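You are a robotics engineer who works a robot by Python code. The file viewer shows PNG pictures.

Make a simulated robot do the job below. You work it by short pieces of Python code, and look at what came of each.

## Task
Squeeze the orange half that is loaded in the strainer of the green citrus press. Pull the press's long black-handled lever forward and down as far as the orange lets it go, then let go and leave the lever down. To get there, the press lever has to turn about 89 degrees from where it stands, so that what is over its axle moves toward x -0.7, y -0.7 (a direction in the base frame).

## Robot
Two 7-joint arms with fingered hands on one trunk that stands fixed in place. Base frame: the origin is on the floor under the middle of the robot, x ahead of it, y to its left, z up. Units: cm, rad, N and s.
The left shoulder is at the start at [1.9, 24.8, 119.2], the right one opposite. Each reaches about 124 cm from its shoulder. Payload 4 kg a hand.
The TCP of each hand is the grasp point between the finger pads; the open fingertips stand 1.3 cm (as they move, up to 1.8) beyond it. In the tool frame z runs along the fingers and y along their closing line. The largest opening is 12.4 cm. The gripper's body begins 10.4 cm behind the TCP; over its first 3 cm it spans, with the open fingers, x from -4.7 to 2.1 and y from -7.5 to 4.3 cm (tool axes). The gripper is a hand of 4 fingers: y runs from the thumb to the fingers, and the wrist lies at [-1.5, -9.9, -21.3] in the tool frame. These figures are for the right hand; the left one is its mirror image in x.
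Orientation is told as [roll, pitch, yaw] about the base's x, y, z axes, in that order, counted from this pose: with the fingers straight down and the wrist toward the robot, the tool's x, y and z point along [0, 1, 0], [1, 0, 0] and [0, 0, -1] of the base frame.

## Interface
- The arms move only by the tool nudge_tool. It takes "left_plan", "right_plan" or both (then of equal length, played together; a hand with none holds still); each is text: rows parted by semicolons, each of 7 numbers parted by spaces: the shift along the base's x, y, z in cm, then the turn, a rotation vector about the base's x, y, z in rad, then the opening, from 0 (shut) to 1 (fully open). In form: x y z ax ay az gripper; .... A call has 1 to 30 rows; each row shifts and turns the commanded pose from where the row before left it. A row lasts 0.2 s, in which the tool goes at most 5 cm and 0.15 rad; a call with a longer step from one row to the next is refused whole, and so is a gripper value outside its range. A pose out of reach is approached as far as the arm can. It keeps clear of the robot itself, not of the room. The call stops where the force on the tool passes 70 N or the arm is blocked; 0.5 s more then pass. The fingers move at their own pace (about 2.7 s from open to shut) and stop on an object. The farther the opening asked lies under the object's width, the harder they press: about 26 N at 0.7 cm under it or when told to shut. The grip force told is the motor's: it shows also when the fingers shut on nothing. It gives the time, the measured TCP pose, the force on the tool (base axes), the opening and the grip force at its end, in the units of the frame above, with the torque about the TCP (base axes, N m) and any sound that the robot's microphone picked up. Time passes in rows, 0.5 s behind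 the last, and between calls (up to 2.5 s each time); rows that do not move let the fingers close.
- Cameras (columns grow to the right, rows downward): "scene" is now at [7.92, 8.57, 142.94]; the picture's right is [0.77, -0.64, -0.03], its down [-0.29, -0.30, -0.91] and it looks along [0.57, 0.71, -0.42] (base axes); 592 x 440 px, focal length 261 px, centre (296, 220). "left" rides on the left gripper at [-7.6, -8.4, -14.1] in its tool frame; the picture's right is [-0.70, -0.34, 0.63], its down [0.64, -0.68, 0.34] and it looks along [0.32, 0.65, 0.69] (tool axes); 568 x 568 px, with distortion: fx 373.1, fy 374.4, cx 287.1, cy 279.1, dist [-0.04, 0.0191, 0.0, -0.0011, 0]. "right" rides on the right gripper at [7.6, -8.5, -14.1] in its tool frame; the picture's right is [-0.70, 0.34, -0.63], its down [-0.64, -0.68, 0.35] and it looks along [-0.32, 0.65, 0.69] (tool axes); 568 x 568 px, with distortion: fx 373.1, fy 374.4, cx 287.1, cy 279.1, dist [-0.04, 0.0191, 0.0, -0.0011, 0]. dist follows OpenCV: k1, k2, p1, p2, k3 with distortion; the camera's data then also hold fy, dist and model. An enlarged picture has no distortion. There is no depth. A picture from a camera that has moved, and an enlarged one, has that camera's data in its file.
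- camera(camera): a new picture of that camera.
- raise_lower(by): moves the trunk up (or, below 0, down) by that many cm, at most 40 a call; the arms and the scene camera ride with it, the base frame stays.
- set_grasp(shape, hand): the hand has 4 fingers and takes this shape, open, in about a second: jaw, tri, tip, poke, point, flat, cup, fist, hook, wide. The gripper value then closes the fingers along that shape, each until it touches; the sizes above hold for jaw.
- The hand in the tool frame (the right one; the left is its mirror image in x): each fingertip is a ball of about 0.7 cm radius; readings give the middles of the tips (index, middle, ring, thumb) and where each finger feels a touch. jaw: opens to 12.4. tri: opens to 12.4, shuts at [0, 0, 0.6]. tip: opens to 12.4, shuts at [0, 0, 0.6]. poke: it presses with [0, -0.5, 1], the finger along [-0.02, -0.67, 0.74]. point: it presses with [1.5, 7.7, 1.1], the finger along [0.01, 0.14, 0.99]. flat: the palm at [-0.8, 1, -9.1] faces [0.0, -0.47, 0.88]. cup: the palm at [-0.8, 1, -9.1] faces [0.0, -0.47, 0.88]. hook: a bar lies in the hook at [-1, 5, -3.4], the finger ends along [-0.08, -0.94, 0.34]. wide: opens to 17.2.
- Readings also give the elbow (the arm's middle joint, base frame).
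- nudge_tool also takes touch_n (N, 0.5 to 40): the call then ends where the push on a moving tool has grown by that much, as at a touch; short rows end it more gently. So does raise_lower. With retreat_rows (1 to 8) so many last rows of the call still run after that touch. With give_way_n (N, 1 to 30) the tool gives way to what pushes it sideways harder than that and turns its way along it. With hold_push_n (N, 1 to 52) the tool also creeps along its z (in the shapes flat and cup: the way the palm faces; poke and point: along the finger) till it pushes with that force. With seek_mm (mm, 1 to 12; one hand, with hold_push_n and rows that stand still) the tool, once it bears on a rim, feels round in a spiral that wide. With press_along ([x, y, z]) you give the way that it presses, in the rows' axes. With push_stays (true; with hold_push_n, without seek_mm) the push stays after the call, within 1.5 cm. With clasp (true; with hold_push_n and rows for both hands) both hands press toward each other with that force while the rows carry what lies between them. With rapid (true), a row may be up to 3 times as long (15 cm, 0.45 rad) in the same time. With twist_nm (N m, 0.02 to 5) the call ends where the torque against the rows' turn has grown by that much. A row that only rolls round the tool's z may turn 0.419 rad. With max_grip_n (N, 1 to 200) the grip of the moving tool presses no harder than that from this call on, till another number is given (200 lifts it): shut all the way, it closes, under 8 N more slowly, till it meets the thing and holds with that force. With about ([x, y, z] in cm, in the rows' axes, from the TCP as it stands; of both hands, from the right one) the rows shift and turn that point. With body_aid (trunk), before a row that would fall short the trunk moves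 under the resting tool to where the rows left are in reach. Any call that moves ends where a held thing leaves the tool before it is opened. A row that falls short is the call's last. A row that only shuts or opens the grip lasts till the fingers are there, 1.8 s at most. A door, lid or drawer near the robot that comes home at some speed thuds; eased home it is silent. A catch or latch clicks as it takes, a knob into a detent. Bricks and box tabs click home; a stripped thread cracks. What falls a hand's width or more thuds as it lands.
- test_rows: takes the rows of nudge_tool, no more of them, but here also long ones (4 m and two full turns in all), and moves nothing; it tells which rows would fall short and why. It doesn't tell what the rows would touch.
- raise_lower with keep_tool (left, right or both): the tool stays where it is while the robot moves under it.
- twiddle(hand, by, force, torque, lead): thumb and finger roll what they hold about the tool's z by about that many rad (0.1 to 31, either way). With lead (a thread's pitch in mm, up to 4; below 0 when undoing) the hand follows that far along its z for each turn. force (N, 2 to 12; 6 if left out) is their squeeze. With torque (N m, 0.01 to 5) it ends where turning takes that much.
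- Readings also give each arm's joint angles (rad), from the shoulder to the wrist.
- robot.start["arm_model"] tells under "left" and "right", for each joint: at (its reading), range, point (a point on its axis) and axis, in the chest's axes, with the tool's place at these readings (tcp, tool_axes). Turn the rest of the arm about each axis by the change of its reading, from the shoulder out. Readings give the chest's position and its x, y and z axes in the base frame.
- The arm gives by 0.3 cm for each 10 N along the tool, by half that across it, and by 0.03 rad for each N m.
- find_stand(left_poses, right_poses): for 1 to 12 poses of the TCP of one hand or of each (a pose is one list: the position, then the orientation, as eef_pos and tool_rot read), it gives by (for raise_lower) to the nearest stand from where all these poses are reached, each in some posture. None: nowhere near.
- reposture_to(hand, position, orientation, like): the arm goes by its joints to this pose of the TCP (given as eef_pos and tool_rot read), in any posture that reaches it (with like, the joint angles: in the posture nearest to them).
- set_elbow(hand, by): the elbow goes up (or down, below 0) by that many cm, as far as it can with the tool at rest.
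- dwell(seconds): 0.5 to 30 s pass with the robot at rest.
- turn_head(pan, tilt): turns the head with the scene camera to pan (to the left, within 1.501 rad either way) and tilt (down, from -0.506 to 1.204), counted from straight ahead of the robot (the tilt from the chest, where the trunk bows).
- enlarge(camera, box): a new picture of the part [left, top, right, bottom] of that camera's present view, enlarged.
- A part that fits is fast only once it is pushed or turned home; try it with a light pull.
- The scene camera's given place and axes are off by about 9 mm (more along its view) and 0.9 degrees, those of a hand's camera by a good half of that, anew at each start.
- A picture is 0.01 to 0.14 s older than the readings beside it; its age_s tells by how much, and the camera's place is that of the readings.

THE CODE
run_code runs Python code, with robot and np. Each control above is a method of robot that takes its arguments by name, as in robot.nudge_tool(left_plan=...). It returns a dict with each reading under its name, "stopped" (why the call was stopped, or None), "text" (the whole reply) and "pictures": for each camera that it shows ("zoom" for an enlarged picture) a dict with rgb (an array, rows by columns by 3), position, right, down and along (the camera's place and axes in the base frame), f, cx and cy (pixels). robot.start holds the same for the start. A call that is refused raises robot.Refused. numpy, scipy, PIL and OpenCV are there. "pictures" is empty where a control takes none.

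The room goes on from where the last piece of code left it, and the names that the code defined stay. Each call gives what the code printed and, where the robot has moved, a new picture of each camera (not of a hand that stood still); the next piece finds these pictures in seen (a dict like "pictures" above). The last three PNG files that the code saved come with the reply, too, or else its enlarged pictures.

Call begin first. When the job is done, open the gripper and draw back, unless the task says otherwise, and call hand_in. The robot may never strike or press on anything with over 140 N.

Request:
begin()

```text
The code runs in /workdir/runs/start0.
clock: 0.0
left_eef_pos: [46.08, 68.91, 135.72]
left_tool_rot: [-0.001, 0.001, 0.0]
left_contact_force: [-0.3, -0.2, -0.4]
left_ft_torque: [0.01, -0.01, 0.03]
left_width: 12.38
left_grasp_force: 0.0
left_shape: jaw
left_fingertips: [[-0.82, 6.93, 0.5], [0.85, 6.88, 0.47], [2.56, 7.06, 0.05], [0.04, -6.91, 0.06]]
left_joint angles: [0.784, 1.836, -0.131, 1.796, 1.82, -1.482, 0.183]
left_elbow: [-4.38, 75.04, 131.52]
right_eef_pos: [63.33, 3.02, 141.05]
right_tool_rot: [0.0, 0.003, 0.0]
right_contact_force: [1.0, -0.5, -0.3]
right_ft_torque: [0.01, 0.0, 0.02]
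right_width: 12.38
right_grasp_force: 0.1
right_shape: jaw
right_fingertips: [[0.77, 6.93, 0.43], [-0.97, 6.89, 0.57], [-2.59, 6.99, -0.08], [-0.05, -6.84, 0.16]]
right_joint angles: [2.199, 0.428, -1.415, 1.689, -1.609, 1.703, -1.885]
right_elbow: [42.45, -43.15, 146.89]
trunk travel left (down, up): [-35.0, 12.8]
chest position: [-1.78, 0.47, 119.15]
chest axes: [[0.999, -0.0002, -0.0437], [0.0, 1.0, -0.0037], [0.0437, 0.0037, 0.999]]
head pan, tilt: [0.88, 0.398]
at 0 s; pictures: scene, right, left
```

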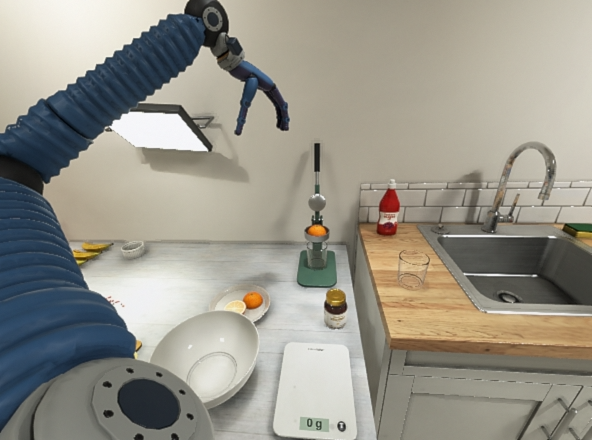

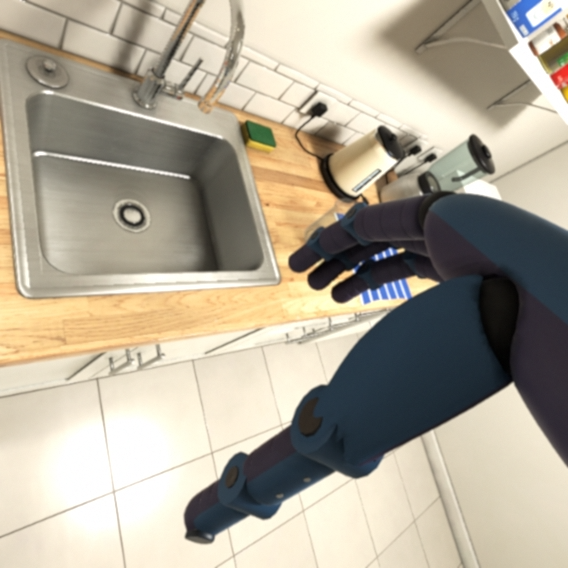

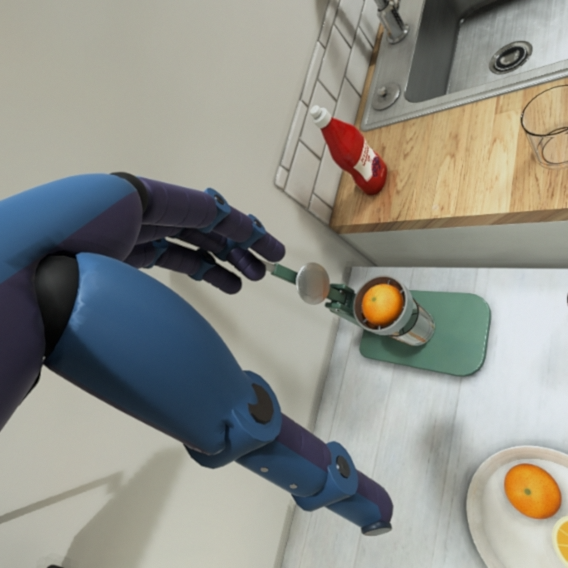

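```python
import json
print(robot.start.keys())
print(robot.start['arm_model'])
for k,p in robot.start['pictures'].items():
    print(k,{a:b for a,b in p.items() if a!='rgb'})
z1=robot.enlarge(camera='scene',box=[255,130,385,300])
z2=robot.enlarge(camera='left',box=[250,190,510,410])
for z in (z1,z2):
    print({a:b for a,b in z['pictures']['zoom'].items() if a!='rgb'}, z['pictures']['zoom']['rgb'].shape)
```

```text
dict_keys(['stopped', 'text', 'clock', 'left_eef_pos', 'left_tool_rot', 'left_contact_force', 'left_ft_torque', 'left_width', 'left_grasp_force', 'left_shape', 'left_fingertips', 'left_joint angles', 'left_elbow', 'right_eef_pos', 'right_tool_rot', 'right_contact_force', 'right_ft_torque', 'right_width', 'right_grasp_force', 'right_shape', 'right_fingertips', 'right_joint angles', 'right_elbow', 'trunk travel left (down, up)', 'chest position', 'chest axes', 'head pan, tilt', 'pictures', 'arm_model'])
{'left': {'at': [0.78418, 1.83696, -0.13125, 1.79664, 1.81985, -1.48196, 0.18343], 'range': [[-1.15192, 2.96706], [-0.40143, 2.56563], [-2.56563, 2.56563], [0.03491, 2.51327], [-2.86234, 2.86234], [-2.00713, 2.00713], [-3.00197, 3.00197]], 'point': [[3.63, 15.83, 0.25], [3.63, 24.36, 0.28], [0.72, 39.4, 3.24], [-3.18, 74.61, 12.37], [9.26, 75.24, 22.07], [35.73, 69.22, 40.2], [39.24, 69.25, 35.96]], 'axis': [[0.0002, -1.0, -0.0037], [0.7059, -0.0025, 0.7083], [0.1865, -0.9641, -0.1892], [0.5851, 0.2637, -0.7669], [-0.811, 0.1844, -0.5553], [-0.1394, -0.9826, -0.1227], [-0.6379, -0.0057, 0.7701]], 'slides': [False, False, False, False, False, False, False], 'tcp': [46.61, 67.87, 19.34], 'tool_axes': [[-0.0011, 1.0, 0.0065], [0.9989, 0.0008, 0.046], [0.046, 0.0065, -0.9989]]}, 'right': {'at': [2.19929, 0.42813, -1.41616, 1.69018, -1.60937, 1.70396, -1.88426], 'range':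 [[-1.15192, 2.96706], [-0.40143, 2.56563], [-2.56563, 2.56563], [0.03491, 2.51327], [-2.86234, 2.86234], [-2.00713, 2.00713], [-3.00197, 3.00197]], 'point': [[3.64, -16.72, 0.13], [3.64, -25.25, 0.1], [15.1, -31.75, 8.45], [42.7, -43.65, 29.3], [47.79, -30.32, 36.07], [52.71, 0.39, 45.97], [56.22, 0.41, 41.73]], 'axis': [[0.0002, -1.0, -0.0037], [0.5904, 0.0031, -0.8071], [0.7344, -0.417, 0.5356], [-0.6349, -0.143, 0.7592], [0.1508, 0.9408, 0.3034], [-0.7327, 0.3124, -0.6046], [0.6377, 0.0051, -0.7702]], 'slides': [False, False, False, False, False, False, False], 'tcp': [63.59, 2.02, 25.13], 'tool_axes': [[0.0, 1.0, 0.0066], [0.999, -0.0003, 0.0458], [0.0458, 0.0066, -0.9989]]}}
scene {'position': array([  7.92,   8.57, 142.94]), 'right': array([ 0.7697, -0.6376, -0.0313]), 'down': array([-0.2872, -0.3021, -0.909 ]), 'along': array([ 0.5701,  0.7086, -0.4157]), 'f': 260.9, 'cx': 296.0, 'cy': 220.0, 'age_s': 0.039}
right {'position': array([ 54.81,  10.66, 155.21]), 'right': array([ 0.3359, -0.6974,  0.6329]), 'down': array([-0.6833, -0.643 , -0.3459]), 'along': array([ 0.6483, -0.3163, -0.6926]), 'f': 373.1, 'cx': 287.1, 'cy': 279.1, 'fy': 374.4, 'dist': array([-0.04  ,  0.0191,  0.    , -0.0011,  0.    ]), 'model': 'radial', 'age_s': 0.034}
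left {'position': array([ 37.46,  61.4 , 149.78]), 'right': array([-0.3368, -0.6959, -0.6342]), 'down': array([-0.6822,  0.6447, -0.345 ]), 'along': array([ 0.6489,  0.3165, -0.6919]), 'f': 373.1, 'cx': 287.1, 'cy': 279.1, 'fy': 374.4, 'dist': array([-0.04  ,  0.0191,  0.    , -0.0011,  0.    ]), 'model': 'radial', 'age_s': 0.044}
{'position': array([  7.92,   8.57, 142.94]), 'right': array([ 0.7697, -0.6376, -0.0313]), 'down': array([-0.2872, -0.3021, -0.909 ]), 'along': array([ 0.5701,  0.7086, -0.4157]), 'f': 675.3, 'cx': 233.9, 'cy': 232.9, 'age_s': 0.039} (440, 592, 3)
{'position': array([ 37.46,  61.4 , 149.78]), 'right': array([-0.3368, -0.6959, -0.6342]), 'down': array([-0.6822,  0.6447, -0.345 ]), 'along': array([ 0.6489,  0.3165, -0.6919]), 'f': 802.4, 'cx': 80.0, 'cy': 238.2, 'age_s': 0.044} (568, 568, 3)
at 0 s; pictures: 002_zoom.png, 003_zoom.png
```

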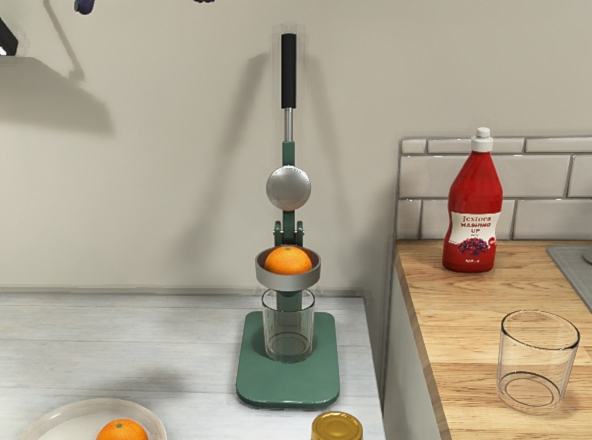

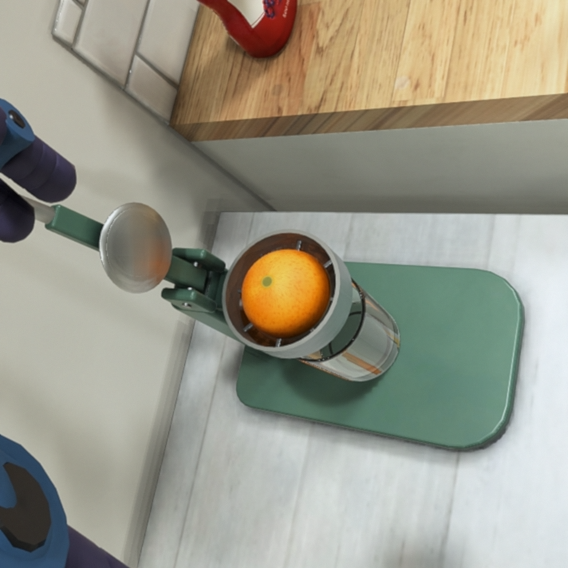

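```python
import cv2
from PIL import Image, ImageDraw
from scipy.spatial.transform import Rotation as Rot
np.set_printoptions(precision=3,suppress=True,linewidth=150)
def ray(p,u,v):
    fy=p.get('fy',p['f'])
    if 'dist' in p and p['dist'] is not None:
        K=np.array([[p['f'],0,p['cx']],[0,fy,p['cy']],[0,0,1.]])
        x,y=cv2.undistortPoints(np.array([[[u,v]]],float),K,np.array(p['dist'],float))[0,0]
    else:
        x,y=(u-p['cx'])/p['f'],(v-p['cy'])/fy
    d=np.array(p['along'])+x*np.array(p['right'])+y*np.array(p['down'])
    return np.array(p['position'],float),d/np.linalg.norm(d)
def tri(*rs):
    A=np.zeros((3,3));b=np.zeros(3)
    for o,d in rs:
        M=np.eye(3)-np.outer(d,d);A+=M;b+=M@o
    X=np.linalg.solve(A,b)
    return X,[round(float(np.linalg.norm(np.cross(X-o,d))),2) for o,d in rs]
def proj(p,X):
    X=np.array(X,float)-p['position']
    x,y,z=X@p['right'],X@p['down'],X@p['along']
    x/=z;y/=z
    if 'dist' in p and p['dist'] is not None:
        k1,k2,p1,p2,k3=p['dist'];r2=x*x+y*y
        c=1+k1*r2+k2*r2**2+k3*r2**3
        x,y=x*c+2*p1*x*y+p2*(r2+2*x*x),y*c+p1*(r2+2*y*y)+2*p2*x*y
    return np.array([p['cx']+p['f']*x,p['cy']+p.get('fy',p['f'])*y])
def onz(r,z):
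    o,d=r;return o+d*(z-o[2])/d[2]
S0=z1['pictures']['zoom'];L0=z2['pictures']['zoom']
print('orange top',tri(ray(S0,289,258),ray(L0,285,293)))
print('dome',tri(ray(S0,289,187),ray(L0,135,247)))
print('green end',tri(ray(S0,289,143),ray(L0,52,216)))
print('base fl',tri(ray(S0,239,402),ray(L0,490,444)))
print('base fr',tri(ray(S0,337,402),ray(L0,518,285)))
print('cheek l',tri(ray(S0,277,223),ray(L0,165,293)))
print('cheek r',tri(ray(S0,301,223),ray(L0,185,252)))
za=robot.enlarge(camera='scene',box=[290,135,345,215])
zb=robot.enlarge(camera='scene',box=[285,195,350,290])
zc=robot.enlarge(camera='left',box=[290,245,400,345])
```

```text
orange top (array([68.125, 71.791, 98.656]), [0.59, 0.59])
dome (array([ 73.878,  77.402, 106.647]), [0.3, 0.3])
green end (array([ 76.008,  79.536, 112.599]), [0.23, 0.23])
base fl (array([56.417, 69.217, 80.849]), [0.13, 0.13])
base fr (array([65.455, 59.403, 81.618]), [0.65, 0.65])
cheek l (array([ 73.475,  79.485, 100.274]), [0.16, 0.16])
cheek r (array([ 75.118,  76.12 , 100.735]), [0.37, 0.37])
at 0 s; pictures: 004_zoom.png, 005_zoom.png, 006_zoom.png
```

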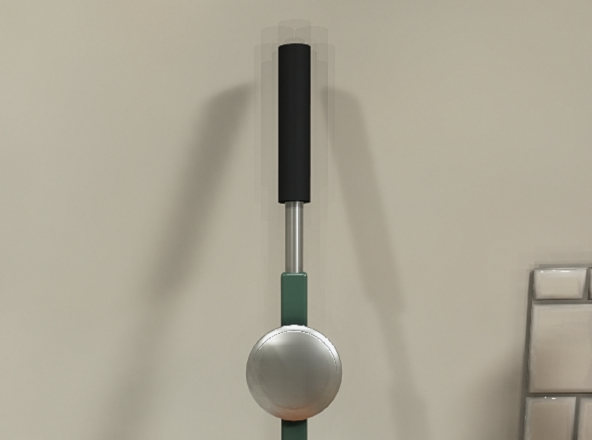

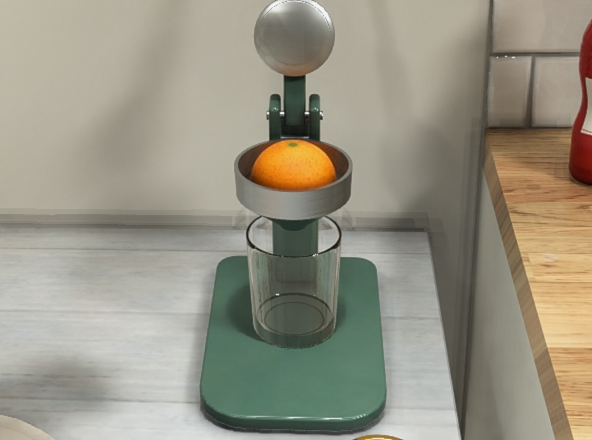

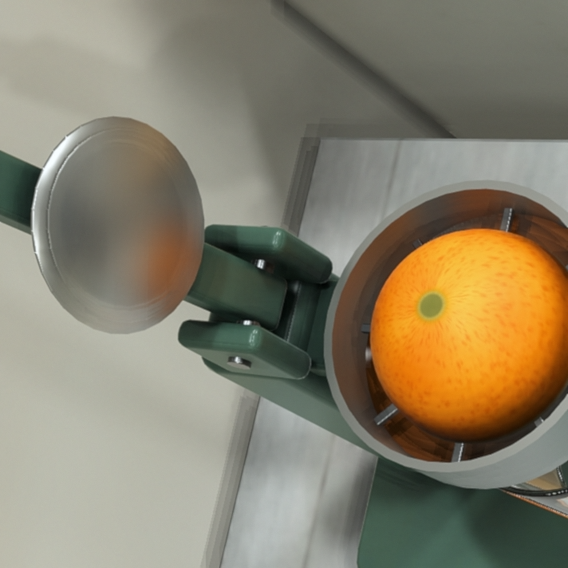

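```python
Sa=za['pictures']['zoom'];Sb=zb['pictures']['zoom'];Lc=zc['pictures']['zoom']
print('pin l',tri(ray(Sb,267,116),ray(Lc,237,361)))
print('pin r in',tri(ray(Sb,308,116),ray(Lc,261,263)))
print('stem',tri(ray(Sb,293,144),ray(Lc,431,305)))
print('dome',tri(ray(Sb,294,36),ray(Lc,117,225)))
S=robot.start['pictures']['scene'];L=robot.start['pictures']['left']
print('table corner',tri(ray(Sb,428,232),ray(Lc,320,139)))
for nm,uv in dict(wall1=(345,245),wall2=(200,243),wall3=(80,243),jar=(335,322),bowl=(210,375),plate=(240,305),scale=(315,390),tedge=(375,438)).items():
    print(nm,onz(ray(S,*uv),79.5))
a=np.array([-1,-1,0])/2**.5; s=np.array([-1,1,0])/2**.5; Z=np.array([0,0,1.])
def onplane(r,P,n):
    o,d=r;return o+d*((P-o)@n)/(d@n)
W=onz(ray(S,345,245),79.5)
print('lamp mount',onplane(ray(S,205,122),W,a))
r=robot.turn_head(pan=1.2,tilt=0.3)
p=robot.camera(camera='scene')
Image.fromarray(p['pictures']['scene']['rgb']).save('a.png')
r=robot.turn_head(pan=0.8,tilt=0.35)
```

```text
pin l (array([72.106, 78.852, 99.201]), [0.16, 0.16])
pin r in (array([74.552, 76.383, 99.209]), [0.23, 0.23])
stem (array([68.766, 72.273, 99.903]), [0.27, 0.27])
dome (array([ 73.934,  77.511, 106.42 ]), [0.24, 0.24])
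table corner (array([91.124, 76.277, 81.086]), [0.46, 0.46])
wall1 [93.616 78.398 79.5  ]
wall2 [ 42.182 128.631  79.5  ]
wall3 [ -4.562 171.9    79.5  ]
jar [54.769 49.065 79.5  ]
bowl [17.701 58.179 79.5  ]
plate [35.929 75.78  79.5  ]
scale [35.488 37.79  79.5  ]
tedge [38.078 22.659 79.5  ]
lamp mount [ 51.723 120.291 136.165]
at 2 s; pictures: scene, a.png
```

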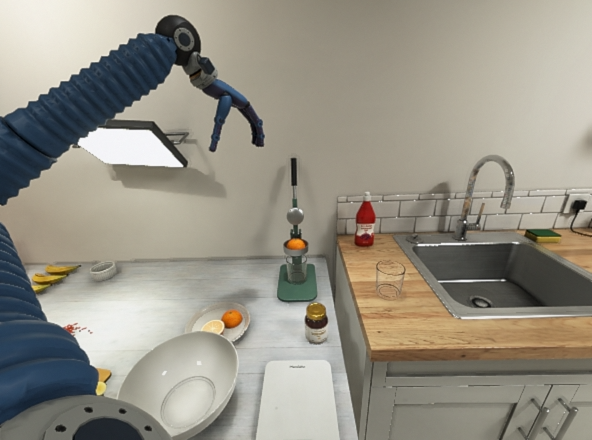

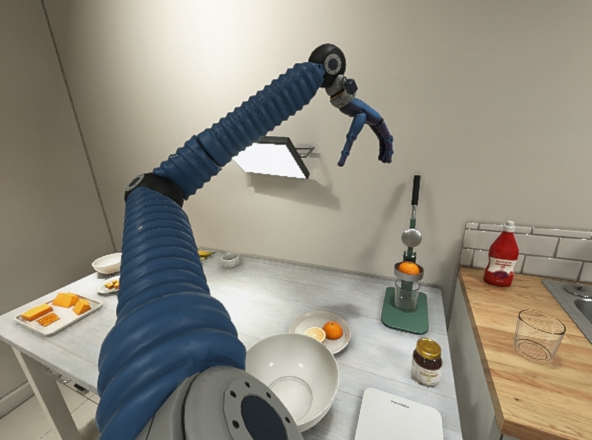

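```python
def rows2txt(rows): return '; '.join(' '.join(f'{v:.4f}' for v in r) for r in rows)
def show(r,h='left'):
    print('stopped:',r['stopped'],'| t',r['clock'])
    for k in ('eef_pos','tool_rot','contact_force','ft_torque','width','grasp_force','joint angles','elbow'):
        print('  ',k,r.get(f'{h}_{k}'))
rows=[[0,1,0,0,0,0.1,1]]*6
print(robot.test_rows(left_plan=rows2txt(rows))['text'])
r=robot.nudge_tool(left_plan=rows2txt(rows))
print(r['text'])
```

```text
every row is in reach
left fingertips at the last pose, as now bent (base frame): [[52.0, 78.0, 135.4], [51.1, 79.4, 135.4], [50.2, 80.8, 135.9], [40.2, 70.8, 135.8]]
clock: 4.2
left_eef_pos: [46.02, 74.86, 135.59]
left_tool_rot: [0.001, 0.002, 0.606]
left_contact_force: [0.1, 0.0, 0.5]
left_ft_torque: [0.0, 0.02, 0.03]
left_width: 12.38
left_grasp_force: 0.1
left_shape: jaw
left_fingertips: [[-0.82, 6.93, 0.5], [0.85, 6.88, 0.47], [2.56, 7.06, 0.05], [0.04, -6.91, 0.06]]
left_joint angles: [0.675, 1.981, -0.166, 1.782, 1.607, -1.466, 0.679]
left_elbow: [-7.14, 72.48, 137.54]
right_eef_pos: [63.29, 3.05, 141.03]
right_tool_rot: [-0.002, 0.003, 0.0]
right_contact_force: [-0.1, 0.6, -0.3]
right_ft_torque: [0.03, -0.02, -0.01]
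right_width: 12.38
right_grasp_force: 0.1
right_shape: jaw
right_fingertips: [[0.77, 6.93, 0.43], [-0.97, 6.89, 0.57], [-2.59, 6.99, -0.08], [-0.05, -6.84, 0.16]]
right_joint angles: [2.199, 0.428, -1.417, 1.689, -1.609, 1.705, -1.885]
right_elbow: [42.45, -43.15, 146.89]
left joints allow a turn about the tool's z of: [2.443, -2.443]
trunk travel left (down, up): [-35.0, 12.8]
chest position: [-1.81, 0.47, 119.15]
chest axes: [[0.9991, -0.0002, -0.0435], [0.0, 1.0, -0.0037], [0.0435, 0.0037, 0.999]]
head pan, tilt: [0.799, 0.351]
at 4 s; pictures: scene, left
```

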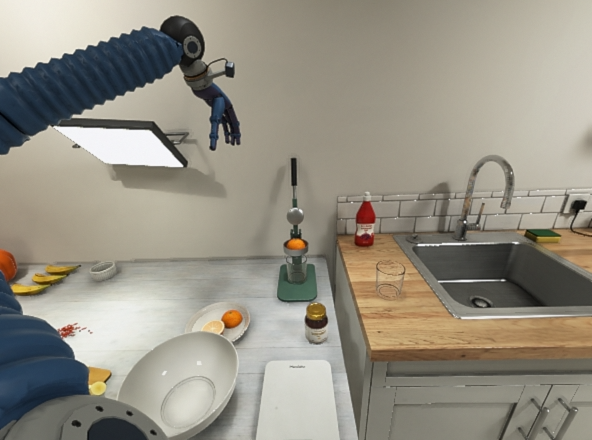

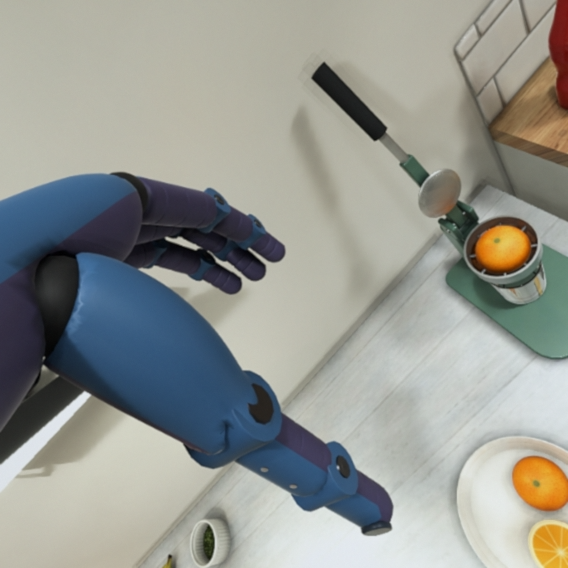

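```python
L1=seen['left'];S1=seen['scene']
zd=robot.enlarge(camera='left',box=[295,45,435,185]);Ld=zd['pictures']['zoom']
ze=robot.enlarge(camera='left',box=[400,150,550,300]);Le=ze['pictures']['zoom']
zf=robot.enlarge(camera='scene',box=[255,150,335,260]);Sf=zf['pictures']['zoom']
```

```text
at 4 s; pictures: 014_zoom.png, 015_zoom.png, 016_zoom.png
```

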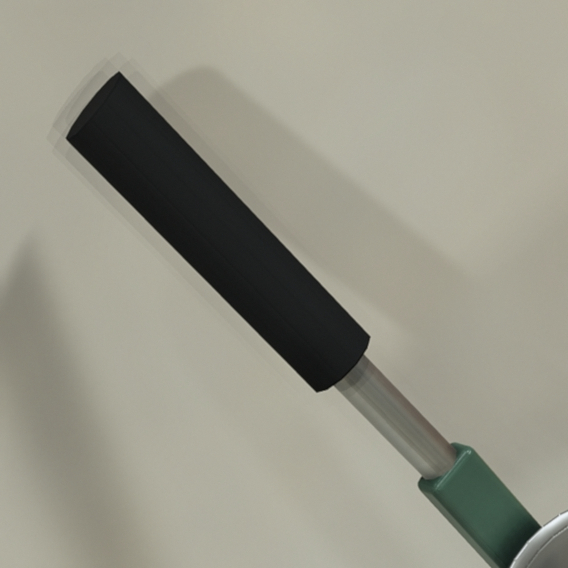

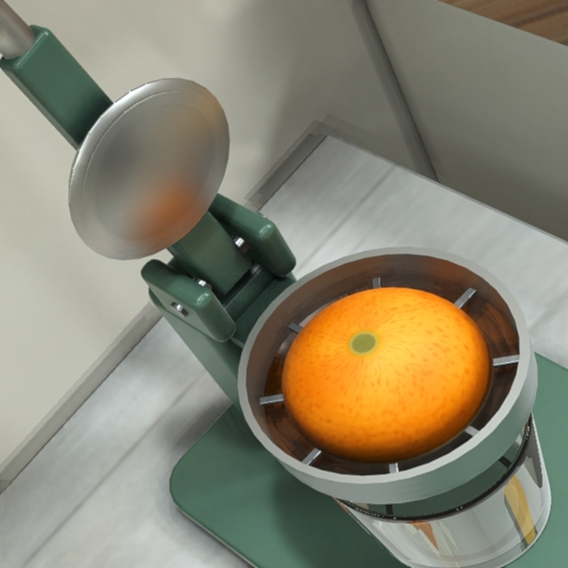

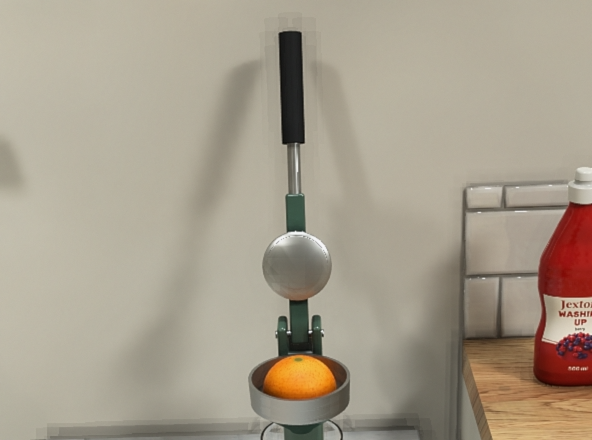

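```python
top,e=tri(ray(Ld,93,105),ray(Sf,290,32),ray(Sa,294.5,44));print('top',top,e)
bot,e=tri(ray(Ld,343,364),ray(Sf,293.5,142),ray(Sa,294.5,201));print('bot',bot,e)
ge,e=tri(ray(Ld,441,466),ray(Sf,295,194),ray(Sa,294.5,273));print('green end',ge,e)
pl,e=tri(ray(Le,178,310),ray(Lc,237,361),ray(Sb,267,116),ray(Sf,276,334));print('pin l',pl,e)
pr,e=tri(ray(Le,240,243),ray(Lc,261,263),ray(Sb,308,116));print('pin r in',pr,e)
st,e=tri(ray(Le,363,343),ray(Lc,431,305),ray(Sb,293,144),ray(Sf,299,358));print('stem',st,e)
d=top-bot;print(np.linalg.norm(d),d/np.linalg.norm(d),np.degrees(np.arctan2(d@a,d[2])))
for n,P in dict(top=top,bot=bot,ge=ge,pl=pl,pr=pr,st=st).items(): print(n,P@a,P@s,P[2])
print('diam',np.hypot(120-66,72-138)/Ld['f']*((top-Ld['position'])@Ld['along']))
print('corner',tri(ray(Le,327,135),ray(Lc,320,139),ray(Sb,428,232)))
```

```text
top [ 79.631  83.306 127.747] [0.26, 0.09, 0.22]
bot [ 77.271  80.81  117.594] [0.23, 0.08, 0.16]
green end [ 76.315  79.779 112.749] [0.18, 0.06, 0.15]
pin l [72.254 78.967 99.116] [0.1, 0.22, 0.14, 0.09]
pin r in [74.656 76.509 99.119] [0.1, 0.23, 0.25]
stem [68.968 72.391 99.789] [0.15, 0.35, 0.22, 0.21]
10.717563581967347 [0.22  0.233 0.947] -18.685202387210076
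top -115.21398031915699 2.5987290205350937 127.74667324786516
bot -111.78055099820608 2.502360504270817 117.59441018288204
ge -110.37547577662839 2.449165471453495 112.74859092208008
pl -106.92943621287365 4.746675679401987 99.11629971114822
pr -106.88994925589168 1.3105240747481026 99.11859940059018
st -99.95557700719868 2.420486096375168 99.78896086173128
diam 2.336426649435318
corner (array([91.238, 76.441, 80.935]), [0.17, 0.41, 0.53])
at 4 s; pictures: none, as the robot has not moved
```

```python
R0=np.array([[0,1,0],[1,0,0],[0,0,-1.]]).T
def Rof(rpy): return Rot.from_euler('xyz',rpy).as_matrix()@R0
def rpyof(R): return Rot.from_matrix(R@R0.T).as_euler('xyz')
AX=-106.9*a+2.5*s+99.1*Z
def uvec(ph): ph=np.radians(ph);return Z*np.cos(ph)+a*np.sin(ph)
def tvec(ph): ph=np.radians(ph);return a*np.cos(ph)-Z*np.sin(ph)
PH0=-15.7
def pose(ph,g,Rr=24.0,deep=1.0,yo=0.0,tilt=-1.5):
    u=uvec(ph+tilt);t=tvec(ph+tilt);g=np.radians(g)
    x=-u;z=-s*np.cos(g)-t*np.sin(g);y=np.cross(z,x)
    R=np.array([x,y,z]).T
    return AX+Rr*uvec(ph)+deep*z+yo*y,R
def plan(poses,start,op,ms=4.0,mr=0.12):
    rows=[];P,R=start
    for i,(P2,R2) in enumerate(poses):
        dv=Rot.from_matrix(R2@R.T).as_rotvec();dp=P2-P
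        n=max(1,int(np.ceil(max(np.linalg.norm(dp)/ms,np.linalg.norm(dv)/mr))))
        o=op[i] if hasattr(op,'__len__') else op
        rows+=[list(dp/n)+list(dv/n)+[o]]*n
        P,R=P2,R2
    return rows
def cur(r): return np.array(r['left_eef_pos']),Rof(r['left_tool_rot'])
c=cur(r)
pre=pose(PH0,60,deep=-12)
print(pre,rpyof(pre[1]))
rows=plan([pre],c,0.5);print(len(rows))
print(robot.test_rows(left_plan=rows2txt(rows))['text'])
seq=[pre,pose(PH0,60),pose(0,60),pose(0,0),pose(20,-20),pose(40,-40),pose(60,-50),pose(75,-60),pose(75,-62,deep=9)]
rows=plan(seq,c,0.5,ms=100,mr=10)
print(robot.test_rows(left_plan=rows2txt(rows))['text'])
print(robot.find_stand(left_poses=[list(P)+list(rpyof(R)) for P,R in seq])['text'])
```

```text
(array([ 67.152,  79.173, 125.278]), array([[-0.209, -0.275,  0.939],
       [-0.209,  0.95 ,  0.231],
       [-0.955, -0.148, -0.256]])) [-1.309  0.148  1.852]
16
every row is in reach
left fingertips at the last pose, as now bent (base frame): [[65.8, 85.9, 125.3], [65.4, 85.6, 123.7], [64.5, 85.2, 122.2], [69.0, 72.5, 126.6]]
every row is in reach
left fingertips at the last pose, as now bent (base frame): [[63.1, 51.8, 100.9], [64.3, 52.9, 100.4], [65.5, 54.3, 100.4], [53.8, 59.9, 94.7]]
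by: 0.0
at 4 s; pictures: scene
```

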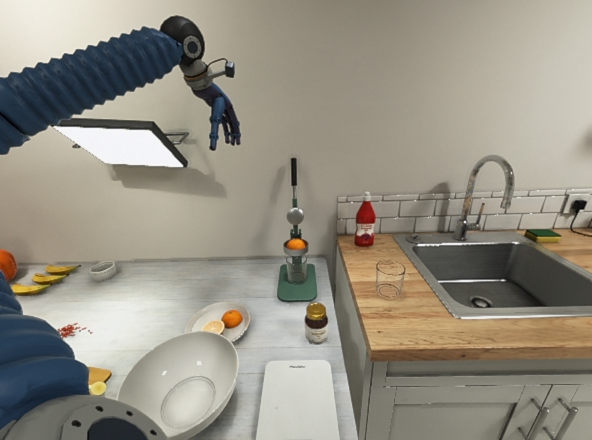

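```python
pre=pose(PH0,60,deep=-13)
rows=plan([pre],c,0.5,ms=2.5,mr=0.1)
r=robot.nudge_tool(left_plan=rows2txt(rows));show(r);print(r['left_fingertips'])
```

```text
stopped: None | t 9.2
   eef_pos [66.23, 78.74, 125.73]
   tool_rot [-1.303, 0.147, 1.853]
   contact_force [0.2, -0.2, 0.0]
   ft_torque [0.0, 0.02, 0.01]
   width 6.23
   grasp_force 0.0
   joint angles [0.934, 1.634, -0.663, 1.965, 0.482, -1.356, 2.822]
   elbow [2.62, 76.88, 122.2]
[[-0.8, 3.82, 0.49], [0.87, 3.78, 0.49], [2.51, 3.95, -0.01], [0.08, -3.92, 0.54]]
at 9 s; pictures: scene, left
```

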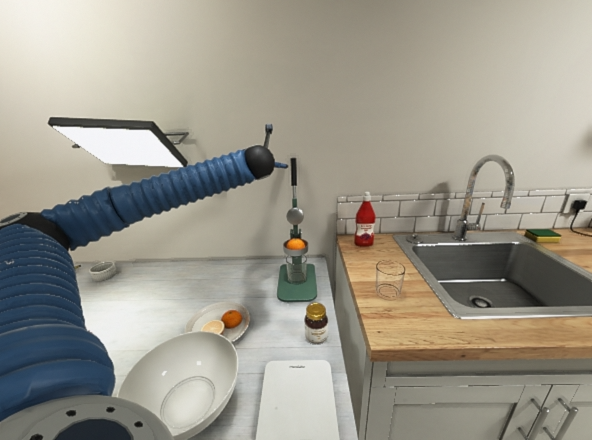

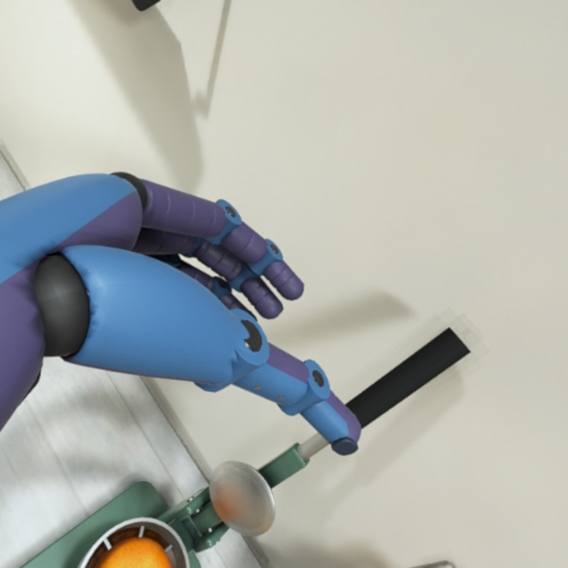

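```python
L2=seen['left']
print('proj top',proj(L2,top),'bot',proj(L2,bot),'ge',proj(L2,ge),'pl',proj(L2,pl))
X,e=tri(ray(L2,460,339),ray(Ld,93,105));print('top',X,e,X@a,X@s)
X,e=tri(ray(L2,400,302),ray(L1,302,112),ray(Sf,247,66));print('shadow',X,e,X@a)
zg=robot.enlarge(camera='left',box=[270,270,490,490]);Lg=zg['pictures']['zoom']
im=Image.fromarray(Lg['rgb']);dr=ImageDraw.Draw(im)
for P in (top,bot,ge,AX+24*uvec(PH0)):
    u,v=proj(Lg,P);dr.ellipse([u-3,v-3,u+3,v+3],fill='red')
im.save('a.png')
```

```text
proj top [478.313 347.172] bot [360.307 431.902] ge [313.9   464.035] pl [197.504 509.773]
top [ 78.261  83.206 127.864] [0.49, 0.49] -114.17443361125599 3.4962113483241497
shadow [ 78.039  88.359 124.308] [0.9, 0.66, 0.34] -117.66057276786913
at 9 s; pictures: a.png
```

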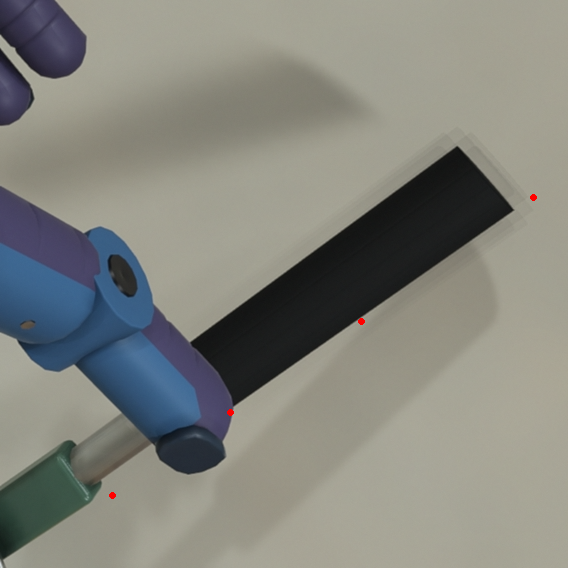

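```python
zh=robot.enlarge(camera='left',box=[130,420,320,568]);Lh=zh['pictures']['zoom']
zi=robot.enlarge(camera='scene',box=[235,110,325,200]);Si=zi['pictures']['zoom']
```

```text
at 9 s; pictures: 024_zoom.png, 025_zoom.png
```

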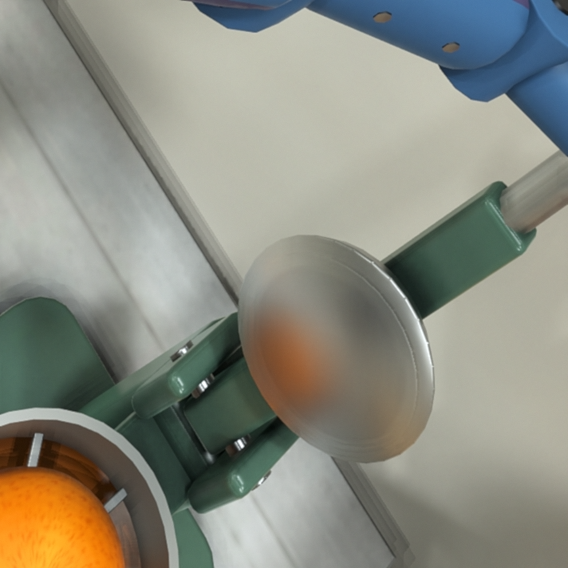

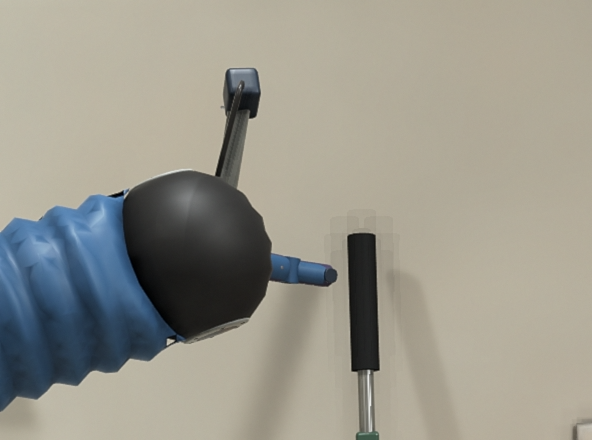

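```python
from scipy.optimize import least_squares
r_pre=r
Pc,Rc=cur(r)
th_tip=Pc+Rc@np.array(r['left_fingertips'][3])
obs={ 'top':[(Ld,'L',93,105),(Sf,'S',290,32),(Sa,'S',294.5,44),(Lg,'L',486,178),(Si,'S',361,235)],
 'bot':[(Ld,'L',343,364),(Sf,'S',293.5,142),(Sa,'S',294.5,201),(Si,'S',366,369)],
 'ge':[(Ld,'L',441,466),(Sf,'S',295,194),(Sa,'S',294.5,273),(Lg,'L',84,466),(Lh,'L',513,211)],
 'pl':[(Le,'L',178,310),(Lc,'L',237,361),(Sb,'S',267,116),(Sf,'S',276,334),(Lh,'L',180,351)],
 'pri':[(Le,'L',240,243),(Lc,'L',261,263),(Sb,'S',308,116),(Lh,'L',238,446)],
 'pro':[(Sb,'S',324,116),(Sf,'S',324,334),(Lh,'L',263,481)],
 'st':[(Le,'L',363,343),(Lc,'L',431,305),(Sb,'S',293,144),(Sf,'S',299,358)],
 'corner':[(Le,'L',327,135),(Lc,'L',320,139),(Sb,'S',428,232)]}
known=[(th_tip,Si,'S',328,275),(th_tip,Lg,'L',193,435)]
def adj(p,q):
    B=np.array([p['right'],p['down'],p['along']]).T
    B2=B@Rot.from_rotvec(q[3:]).as_matrix()
    o=dict(p);o['position']=p['position']+B@q[:3];o['right'],o['down'],o['along']=B2.T
    return o
names=list(obs)
def res(x):
    q={'L':x[:6],'S':x[6:12]};out=[]
    for i,n in enumerate(names):
        for p,cn,u,v in obs[n]:
            out+=list((proj(adj(p,q[cn]),x[12+3*i:15+3*i])-[u,v])/p['f']/0.002)
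    for X,p,cn,u,v in known:
        out+=list((proj(adj(p,q[cn]),X)-[u,v])/p['f']/(0.003 if cn=='S' else 0.012))
    out+=list(x[:3]/0.3)+list(x[3:6]/0.006)+list(x[6:9]/0.6)+list(x[9:12]/0.01)
    return np.array(out)
x0=np.concatenate([np.zeros(12)]+[tri(*[ray(p,u,v) for p,_,u,v in obs[n]])[0] for n in names])
sol=least_squares(res,x0);print(sol.cost,sol.x[:12]);print(np.round(sol.fun,1))
PT={n:sol.x[12+3*i:15+3*i] for i,n in enumerate(names)}
for n,P in PT.items(): print(n,P,round(P@a,2),round(P@s,2))
qL,qS=sol.x[:6],sol.x[6:12]
```

```text
8.279320663868607 [ 0.194  0.379  0.526 -0.007 -0.003 -0.004 -0.079  0.193  0.531 -0.009 -0.006  0.004]
[ 0.3  0.3  0.   0.  -0.2  0.7  0.3 -0.2  0.1 -0.3  0.  -0.1  0.1  0.1 -0.2  0.1 -0.1 -0.  -0.8 -0.   0.3 -0.2 -0.   0.1 -0.8  0.2  0.6  0.3 -0.2
  0.5  0.5  0.1  0.3 -0.4  0.5 -0.2  0.2 -0.1 -0.2  0.4  0.4 -0.1 -0.  -0.2  0.3  0.  -0.2  0.2  0.4 -0.3 -0.1 -0.  -0.2  0.4 -0.  -0.7 -0.1  0.
 -0.1  0.1 -0.2  0.   0.1 -0.7 -0.7  0.4 -0.3 -0.  -0.3 -0.5  0.6  1.3  1.8 -1.2 -0.5 -0.7 -0.1  0.3  0.9 -0.9 -0.6  0.4]
top [ 79.897  84.415 126.359] -116.19 3.19
bot [ 77.311  81.746 116.245] -112.47 3.14
ge [ 76.379  80.743 111.369] -111.1 3.09
pl [72.178 79.779 97.791] -107.45 5.38
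pri [74.631 77.307 97.795] -107.44 1.89
pro [75.689 76.468 97.622] -107.59 0.55
st [68.862 73.132 98.504] -100.4 3.02
corner [91.52  77.496 79.071] -119.51 -9.92
at 9 s; pictures: none, as the robot has not moved
```

```python
AX=-107.5*a+3.1*s+97.75*Z
PH0=-16.1
def pose(ph,g,Rr=24.5,deep=0.8,yo=0.0,tilt=-4.0):
    u=uvec(ph+tilt);t=tvec(ph+tilt);g=np.radians(g)
    x=-u;z=-s*np.cos(g)-t*np.sin(g);y=np.cross(z,x)
    R=np.array([x,y,z]).T
    return AX+Rr*uvec(ph)+deep*z+yo*y,R
seq=[pose(PH0,68,deep=-9),pose(PH0,68,deep=-3.5)]
rows=plan(seq,cur(r),0.45,ms=1.5,mr=0.06)
print(robot.test_rows(left_plan=rows2txt(rows))['text'])
r=robot.nudge_tool(left_plan=rows2txt(rows),touch_n=4);show(r);print(r['left_fingertips'])
def overlay(p,pts,fn='a.png',q=None):
    im=Image.fromarray(p['rgb']);dr=ImageDraw.Draw(im)
    pp=adj(p,q) if q is not None else p
    for P in pts:
        u,v=proj(pp,P);dr.ellipse([u-2,v-2,u+2,v+2],fill='red')
    im.save(fn)
p=robot.camera(camera='left')['pictures']['left']
overlay(p,[PT['top'],PT['bot'],PT['ge'],AX+24.5*uvec(PH0)],q=qL)
```

```text
every row is in reach
left fingertips at the last pose, as now bent (base frame): [[74.4, 85.6, 122.6], [74.0, 85.2, 121.0], [73.2, 84.7, 119.6], [77.5, 78.5, 122.8]]
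stopped: None | t 14.5
   eef_pos [75.48, 81.97, 122.39]
   tool_rot [-1.243, 0.124, 1.993]
   contact_force [0.5, -0.9, 0.6]
   ft_torque [0.04, 0.01, 0.0]
   width 5.68
   grasp_force 0.1
   joint angles [1.002, 1.326, -0.635, 1.717, 0.284, -1.506, 2.646]
   elbow [15.79, 74.96, 113.3]
[[-0.82, 3.57, 0.44], [0.88, 3.46, 0.3], [2.5, 3.62, -0.01], [-0.01, -3.63, 0.59]]
at 14 s; pictures: scene, left, a.png
```

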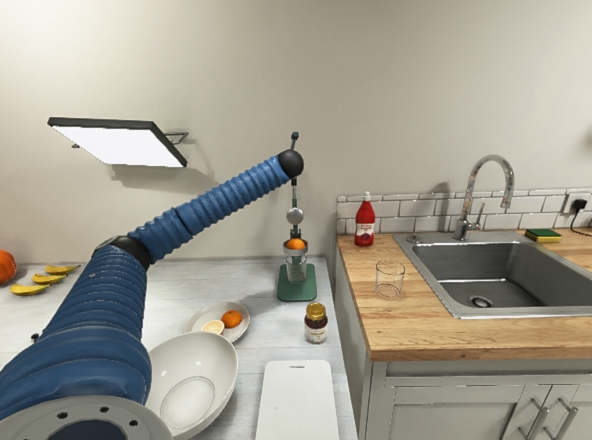

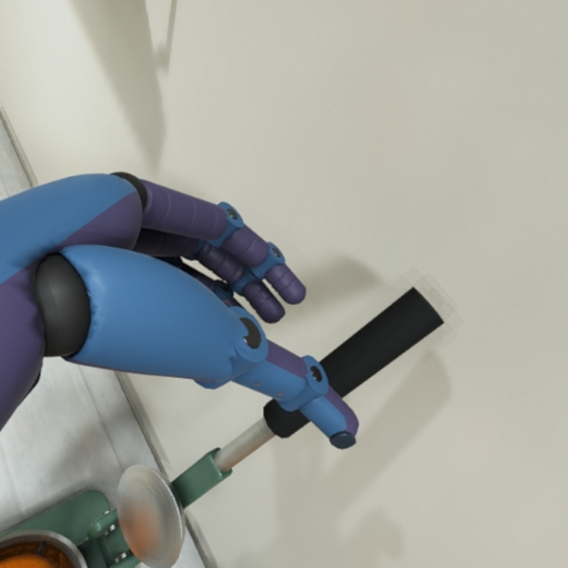

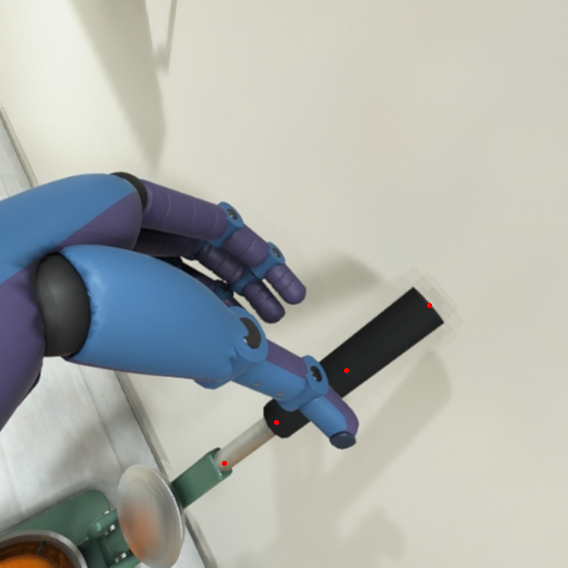

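```python
rows=plan([pose(PH0,68,deep=0.6)],cur(r),0.42,ms=0.6,mr=0.06)
r=robot.nudge_tool(left_plan=rows2txt(rows),touch_n=3);show(r)
if not r['stopped']:
    r=robot.nudge_tool(left_plan=rows2txt([[0]*6+[0.0]]*4),max_grip_n=9);print(r['text'])
```

```text
stopped: None | t 16.6
   eef_pos [78.86, 83.07, 121.24]
   tool_rot [-1.249, 0.129, 1.996]
   contact_force [0.1, -0.3, -0.3]
   ft_torque [0.01, 0.02, 0.01]
   width 5.13
   grasp_force 0.1
   joint angles [1.028, 1.248, -0.639, 1.618, 0.23, -1.47, 2.613]
   elbow [18.77, 73.28, 111.57]
clock: 18.8
left_eef_pos: [78.88, 83.11, 121.23]
left_tool_rot: [-1.247, 0.127, 1.997]
left_contact_force: [-0.5, 2.4, 0.4]
left_mean force: [-0.45, 0.74, 0.03]
left_ft_torque: [0.03, 0.04, 0.03]
left_width: 2.38
left_grasp_force: 8.9
left_shape: jaw
left_fingertips: [[-0.81, 1.4, 0.46], [0.95, 1.47, 0.51], [2.47, 1.64, 0.0], [0.0, -2.17, 0.76]]
left_touch: [[-0.86, 1.04, 0.25], [0.86, 0.99, 0.23], [2.49, 1.09, -0.04], [-0.22, -1.09, -0.71]]
left_joint angles: [1.028, 1.248, -0.639, 1.616, 0.229, -1.47, 2.613]
left_elbow: [19.04, 73.59, 111.29]
right_eef_pos: [63.31, 3.03, 141.03]
right_tool_rot: [-0.002, 0.003, 0.0]
right_contact_force: [0.8, -0.4, 0.7]
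right_mean force: [0.06, -0.18, 0.08]
right_ft_torque: [0.0, 0.03, 0.03]
right_width: 12.38
right_grasp_force: 0.0
right_shape: jaw
right_fingertips: [[0.77, 6.93, 0.43], [-0.97, 6.89, 0.57], [-2.59, 6.99, -0.08], [-0.05, -6.84, 0.16]]
right_joint angles: [2.201, 0.429, -1.415, 1.693, -1.607, 1.707, -1.881]
right_elbow: [42.15, -43.18, 146.81]
left joints allow a turn about the tool's z of: [2.269, -3.665]
trunk travel left (down, up): [-35.0, 12.8]
chest position: [-1.66, 0.48, 119.15]
chest axes: [[0.999, -0.0002, -0.045], [0.0, 1.0, -0.0039], [0.045, 0.0039, 0.999]]
head pan, tilt: [0.799, 0.351]
at 19 s; pictures: scene, left
```

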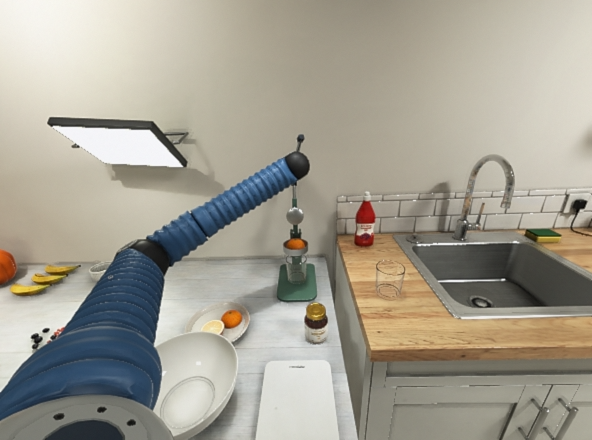

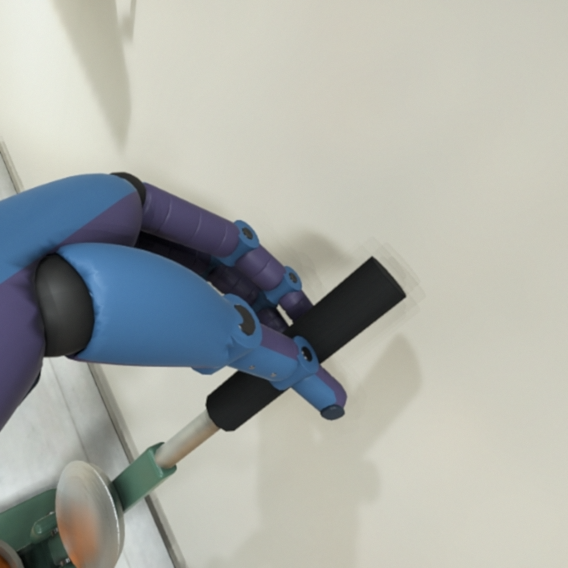

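```python
def brief(r,ph):
    F=np.array(r.get('left_mean force',r['left_contact_force']))
    P=np.array(r['left_eef_pos'])
    print(f"ph {ph:.1f} stop {r['stopped']} Ft {F@tvec(ph):.1f} Fr {F@uvec(ph):.1f} Fs {F@s:.1f} T {r['left_ft_torque']} w {r['left_width']} g {r['left_grasp_force']} touch {r.get('left_touch')}")
for ph in (-12,-6,2):
    rows=plan([pose(ph,68,deep=0.6)],cur(r),0.0,ms=0.6,mr=0.03)+[[0]*7]*3
    r=robot.nudge_tool(left_plan=rows2txt(rows),touch_n=12);brief(r,ph)
    if r['stopped']:break
show(r)
```

```text
ph -12.0 stop None Ft -0.8 Fr 2.8 Fs 4.8 T [0.08, 0.02, -0.01] w 2.22 g 9.0 touch [[-0.86, 1.02, 0.23], [0.91, 0.96, 0.24], [2.54, 1.03, -0.06], [-0.25, -1.02, -0.8]]
ph -6.0 stop None Ft -0.5 Fr -0.1 Fs 3.3 T [0.03, 0.02, 0.0] w 2.13 g 8.6 touch [[-0.76, 1.02, 0.34], [0.86, 1.04, 0.3], [2.6, 1.04, -0.09], [-0.21, -1.01, -0.82]]
ph 2.0 stop None Ft -0.3 Fr 4.7 Fs 0.4 T [0.09, 0.02, 0.01] w 2.11 g 9.2 touch [[-0.84, 1.04, 0.31], [0.89, 1.04, 0.27], [2.56, 1.1, -0.1], [-0.24, -0.99, -0.88]]
stopped: None | t 24.3
   eef_pos [73.62, 77.8, 122.35]
   tool_rot [-1.54, 0.011, 1.972]
   contact_force [-0.1, 0.3, 5.3]
   ft_torque [0.09, 0.02, 0.01]
   width 2.11
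   grasp_force 9.2
   joint angles [0.88, 1.381, -0.681, 1.859, -0.028, -1.468, 2.936]
   elbow [12.78, 75.3, 113.25]
at 24 s; pictures: scene, left
```

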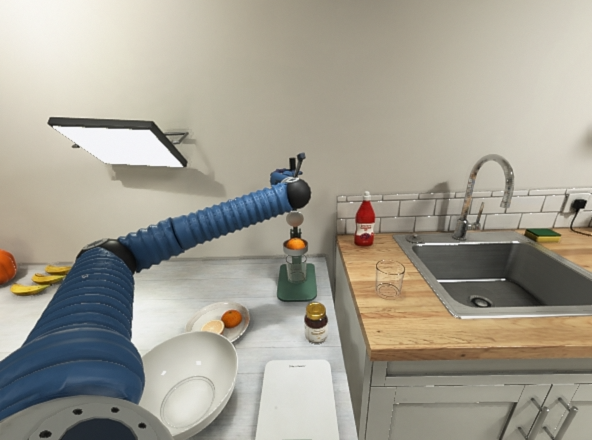

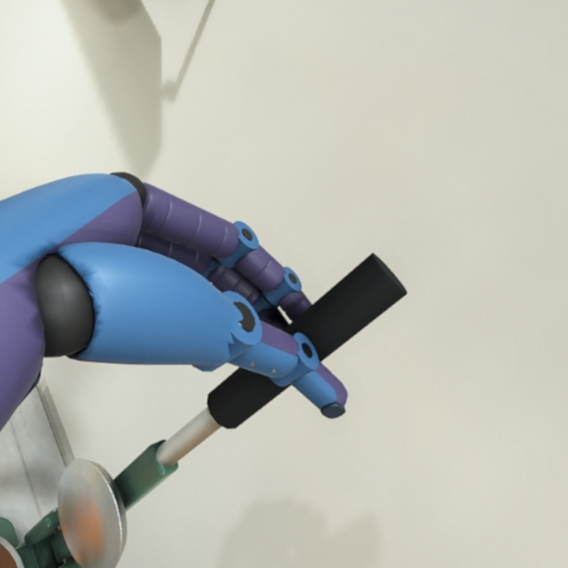

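```python
pa=robot.camera(camera='left')['pictures']['left']
r=robot.nudge_tool(left_plan=rows2txt([[0]*6+[0.3]]*4));brief(r,2)
r=robot.dwell(seconds=1.5);brief(r,2)
p=robot.camera(camera='left')['pictures']['left']
def lever_pts(ph):
    Rm=Rot.from_rotvec(np.cross(Z,a)*np.radians(ph-PH0)).as_matrix()
    return [AX+Rm@(PT[n]-AX) for n in ('top','bot','ge')]
overlay(p,lever_pts(2)+[PT['pl'],PT['st']],q=qL)
```

```text
ph 2.0 stop None Ft -0.0 Fr -0.0 Fs 0.2 T [0.0, 0.0, 0.01] w 3.71 g 0.1 touch [None, None, None, [-0.25, -0.76, -1.08]]
ph 2.0 stop None Ft 0.2 Fr -0.1 Fs -0.2 T [0.01, 0.0, 0.04] w 3.72 g 0.0 touch None
at 29 s; pictures: scene, left, a.png
```

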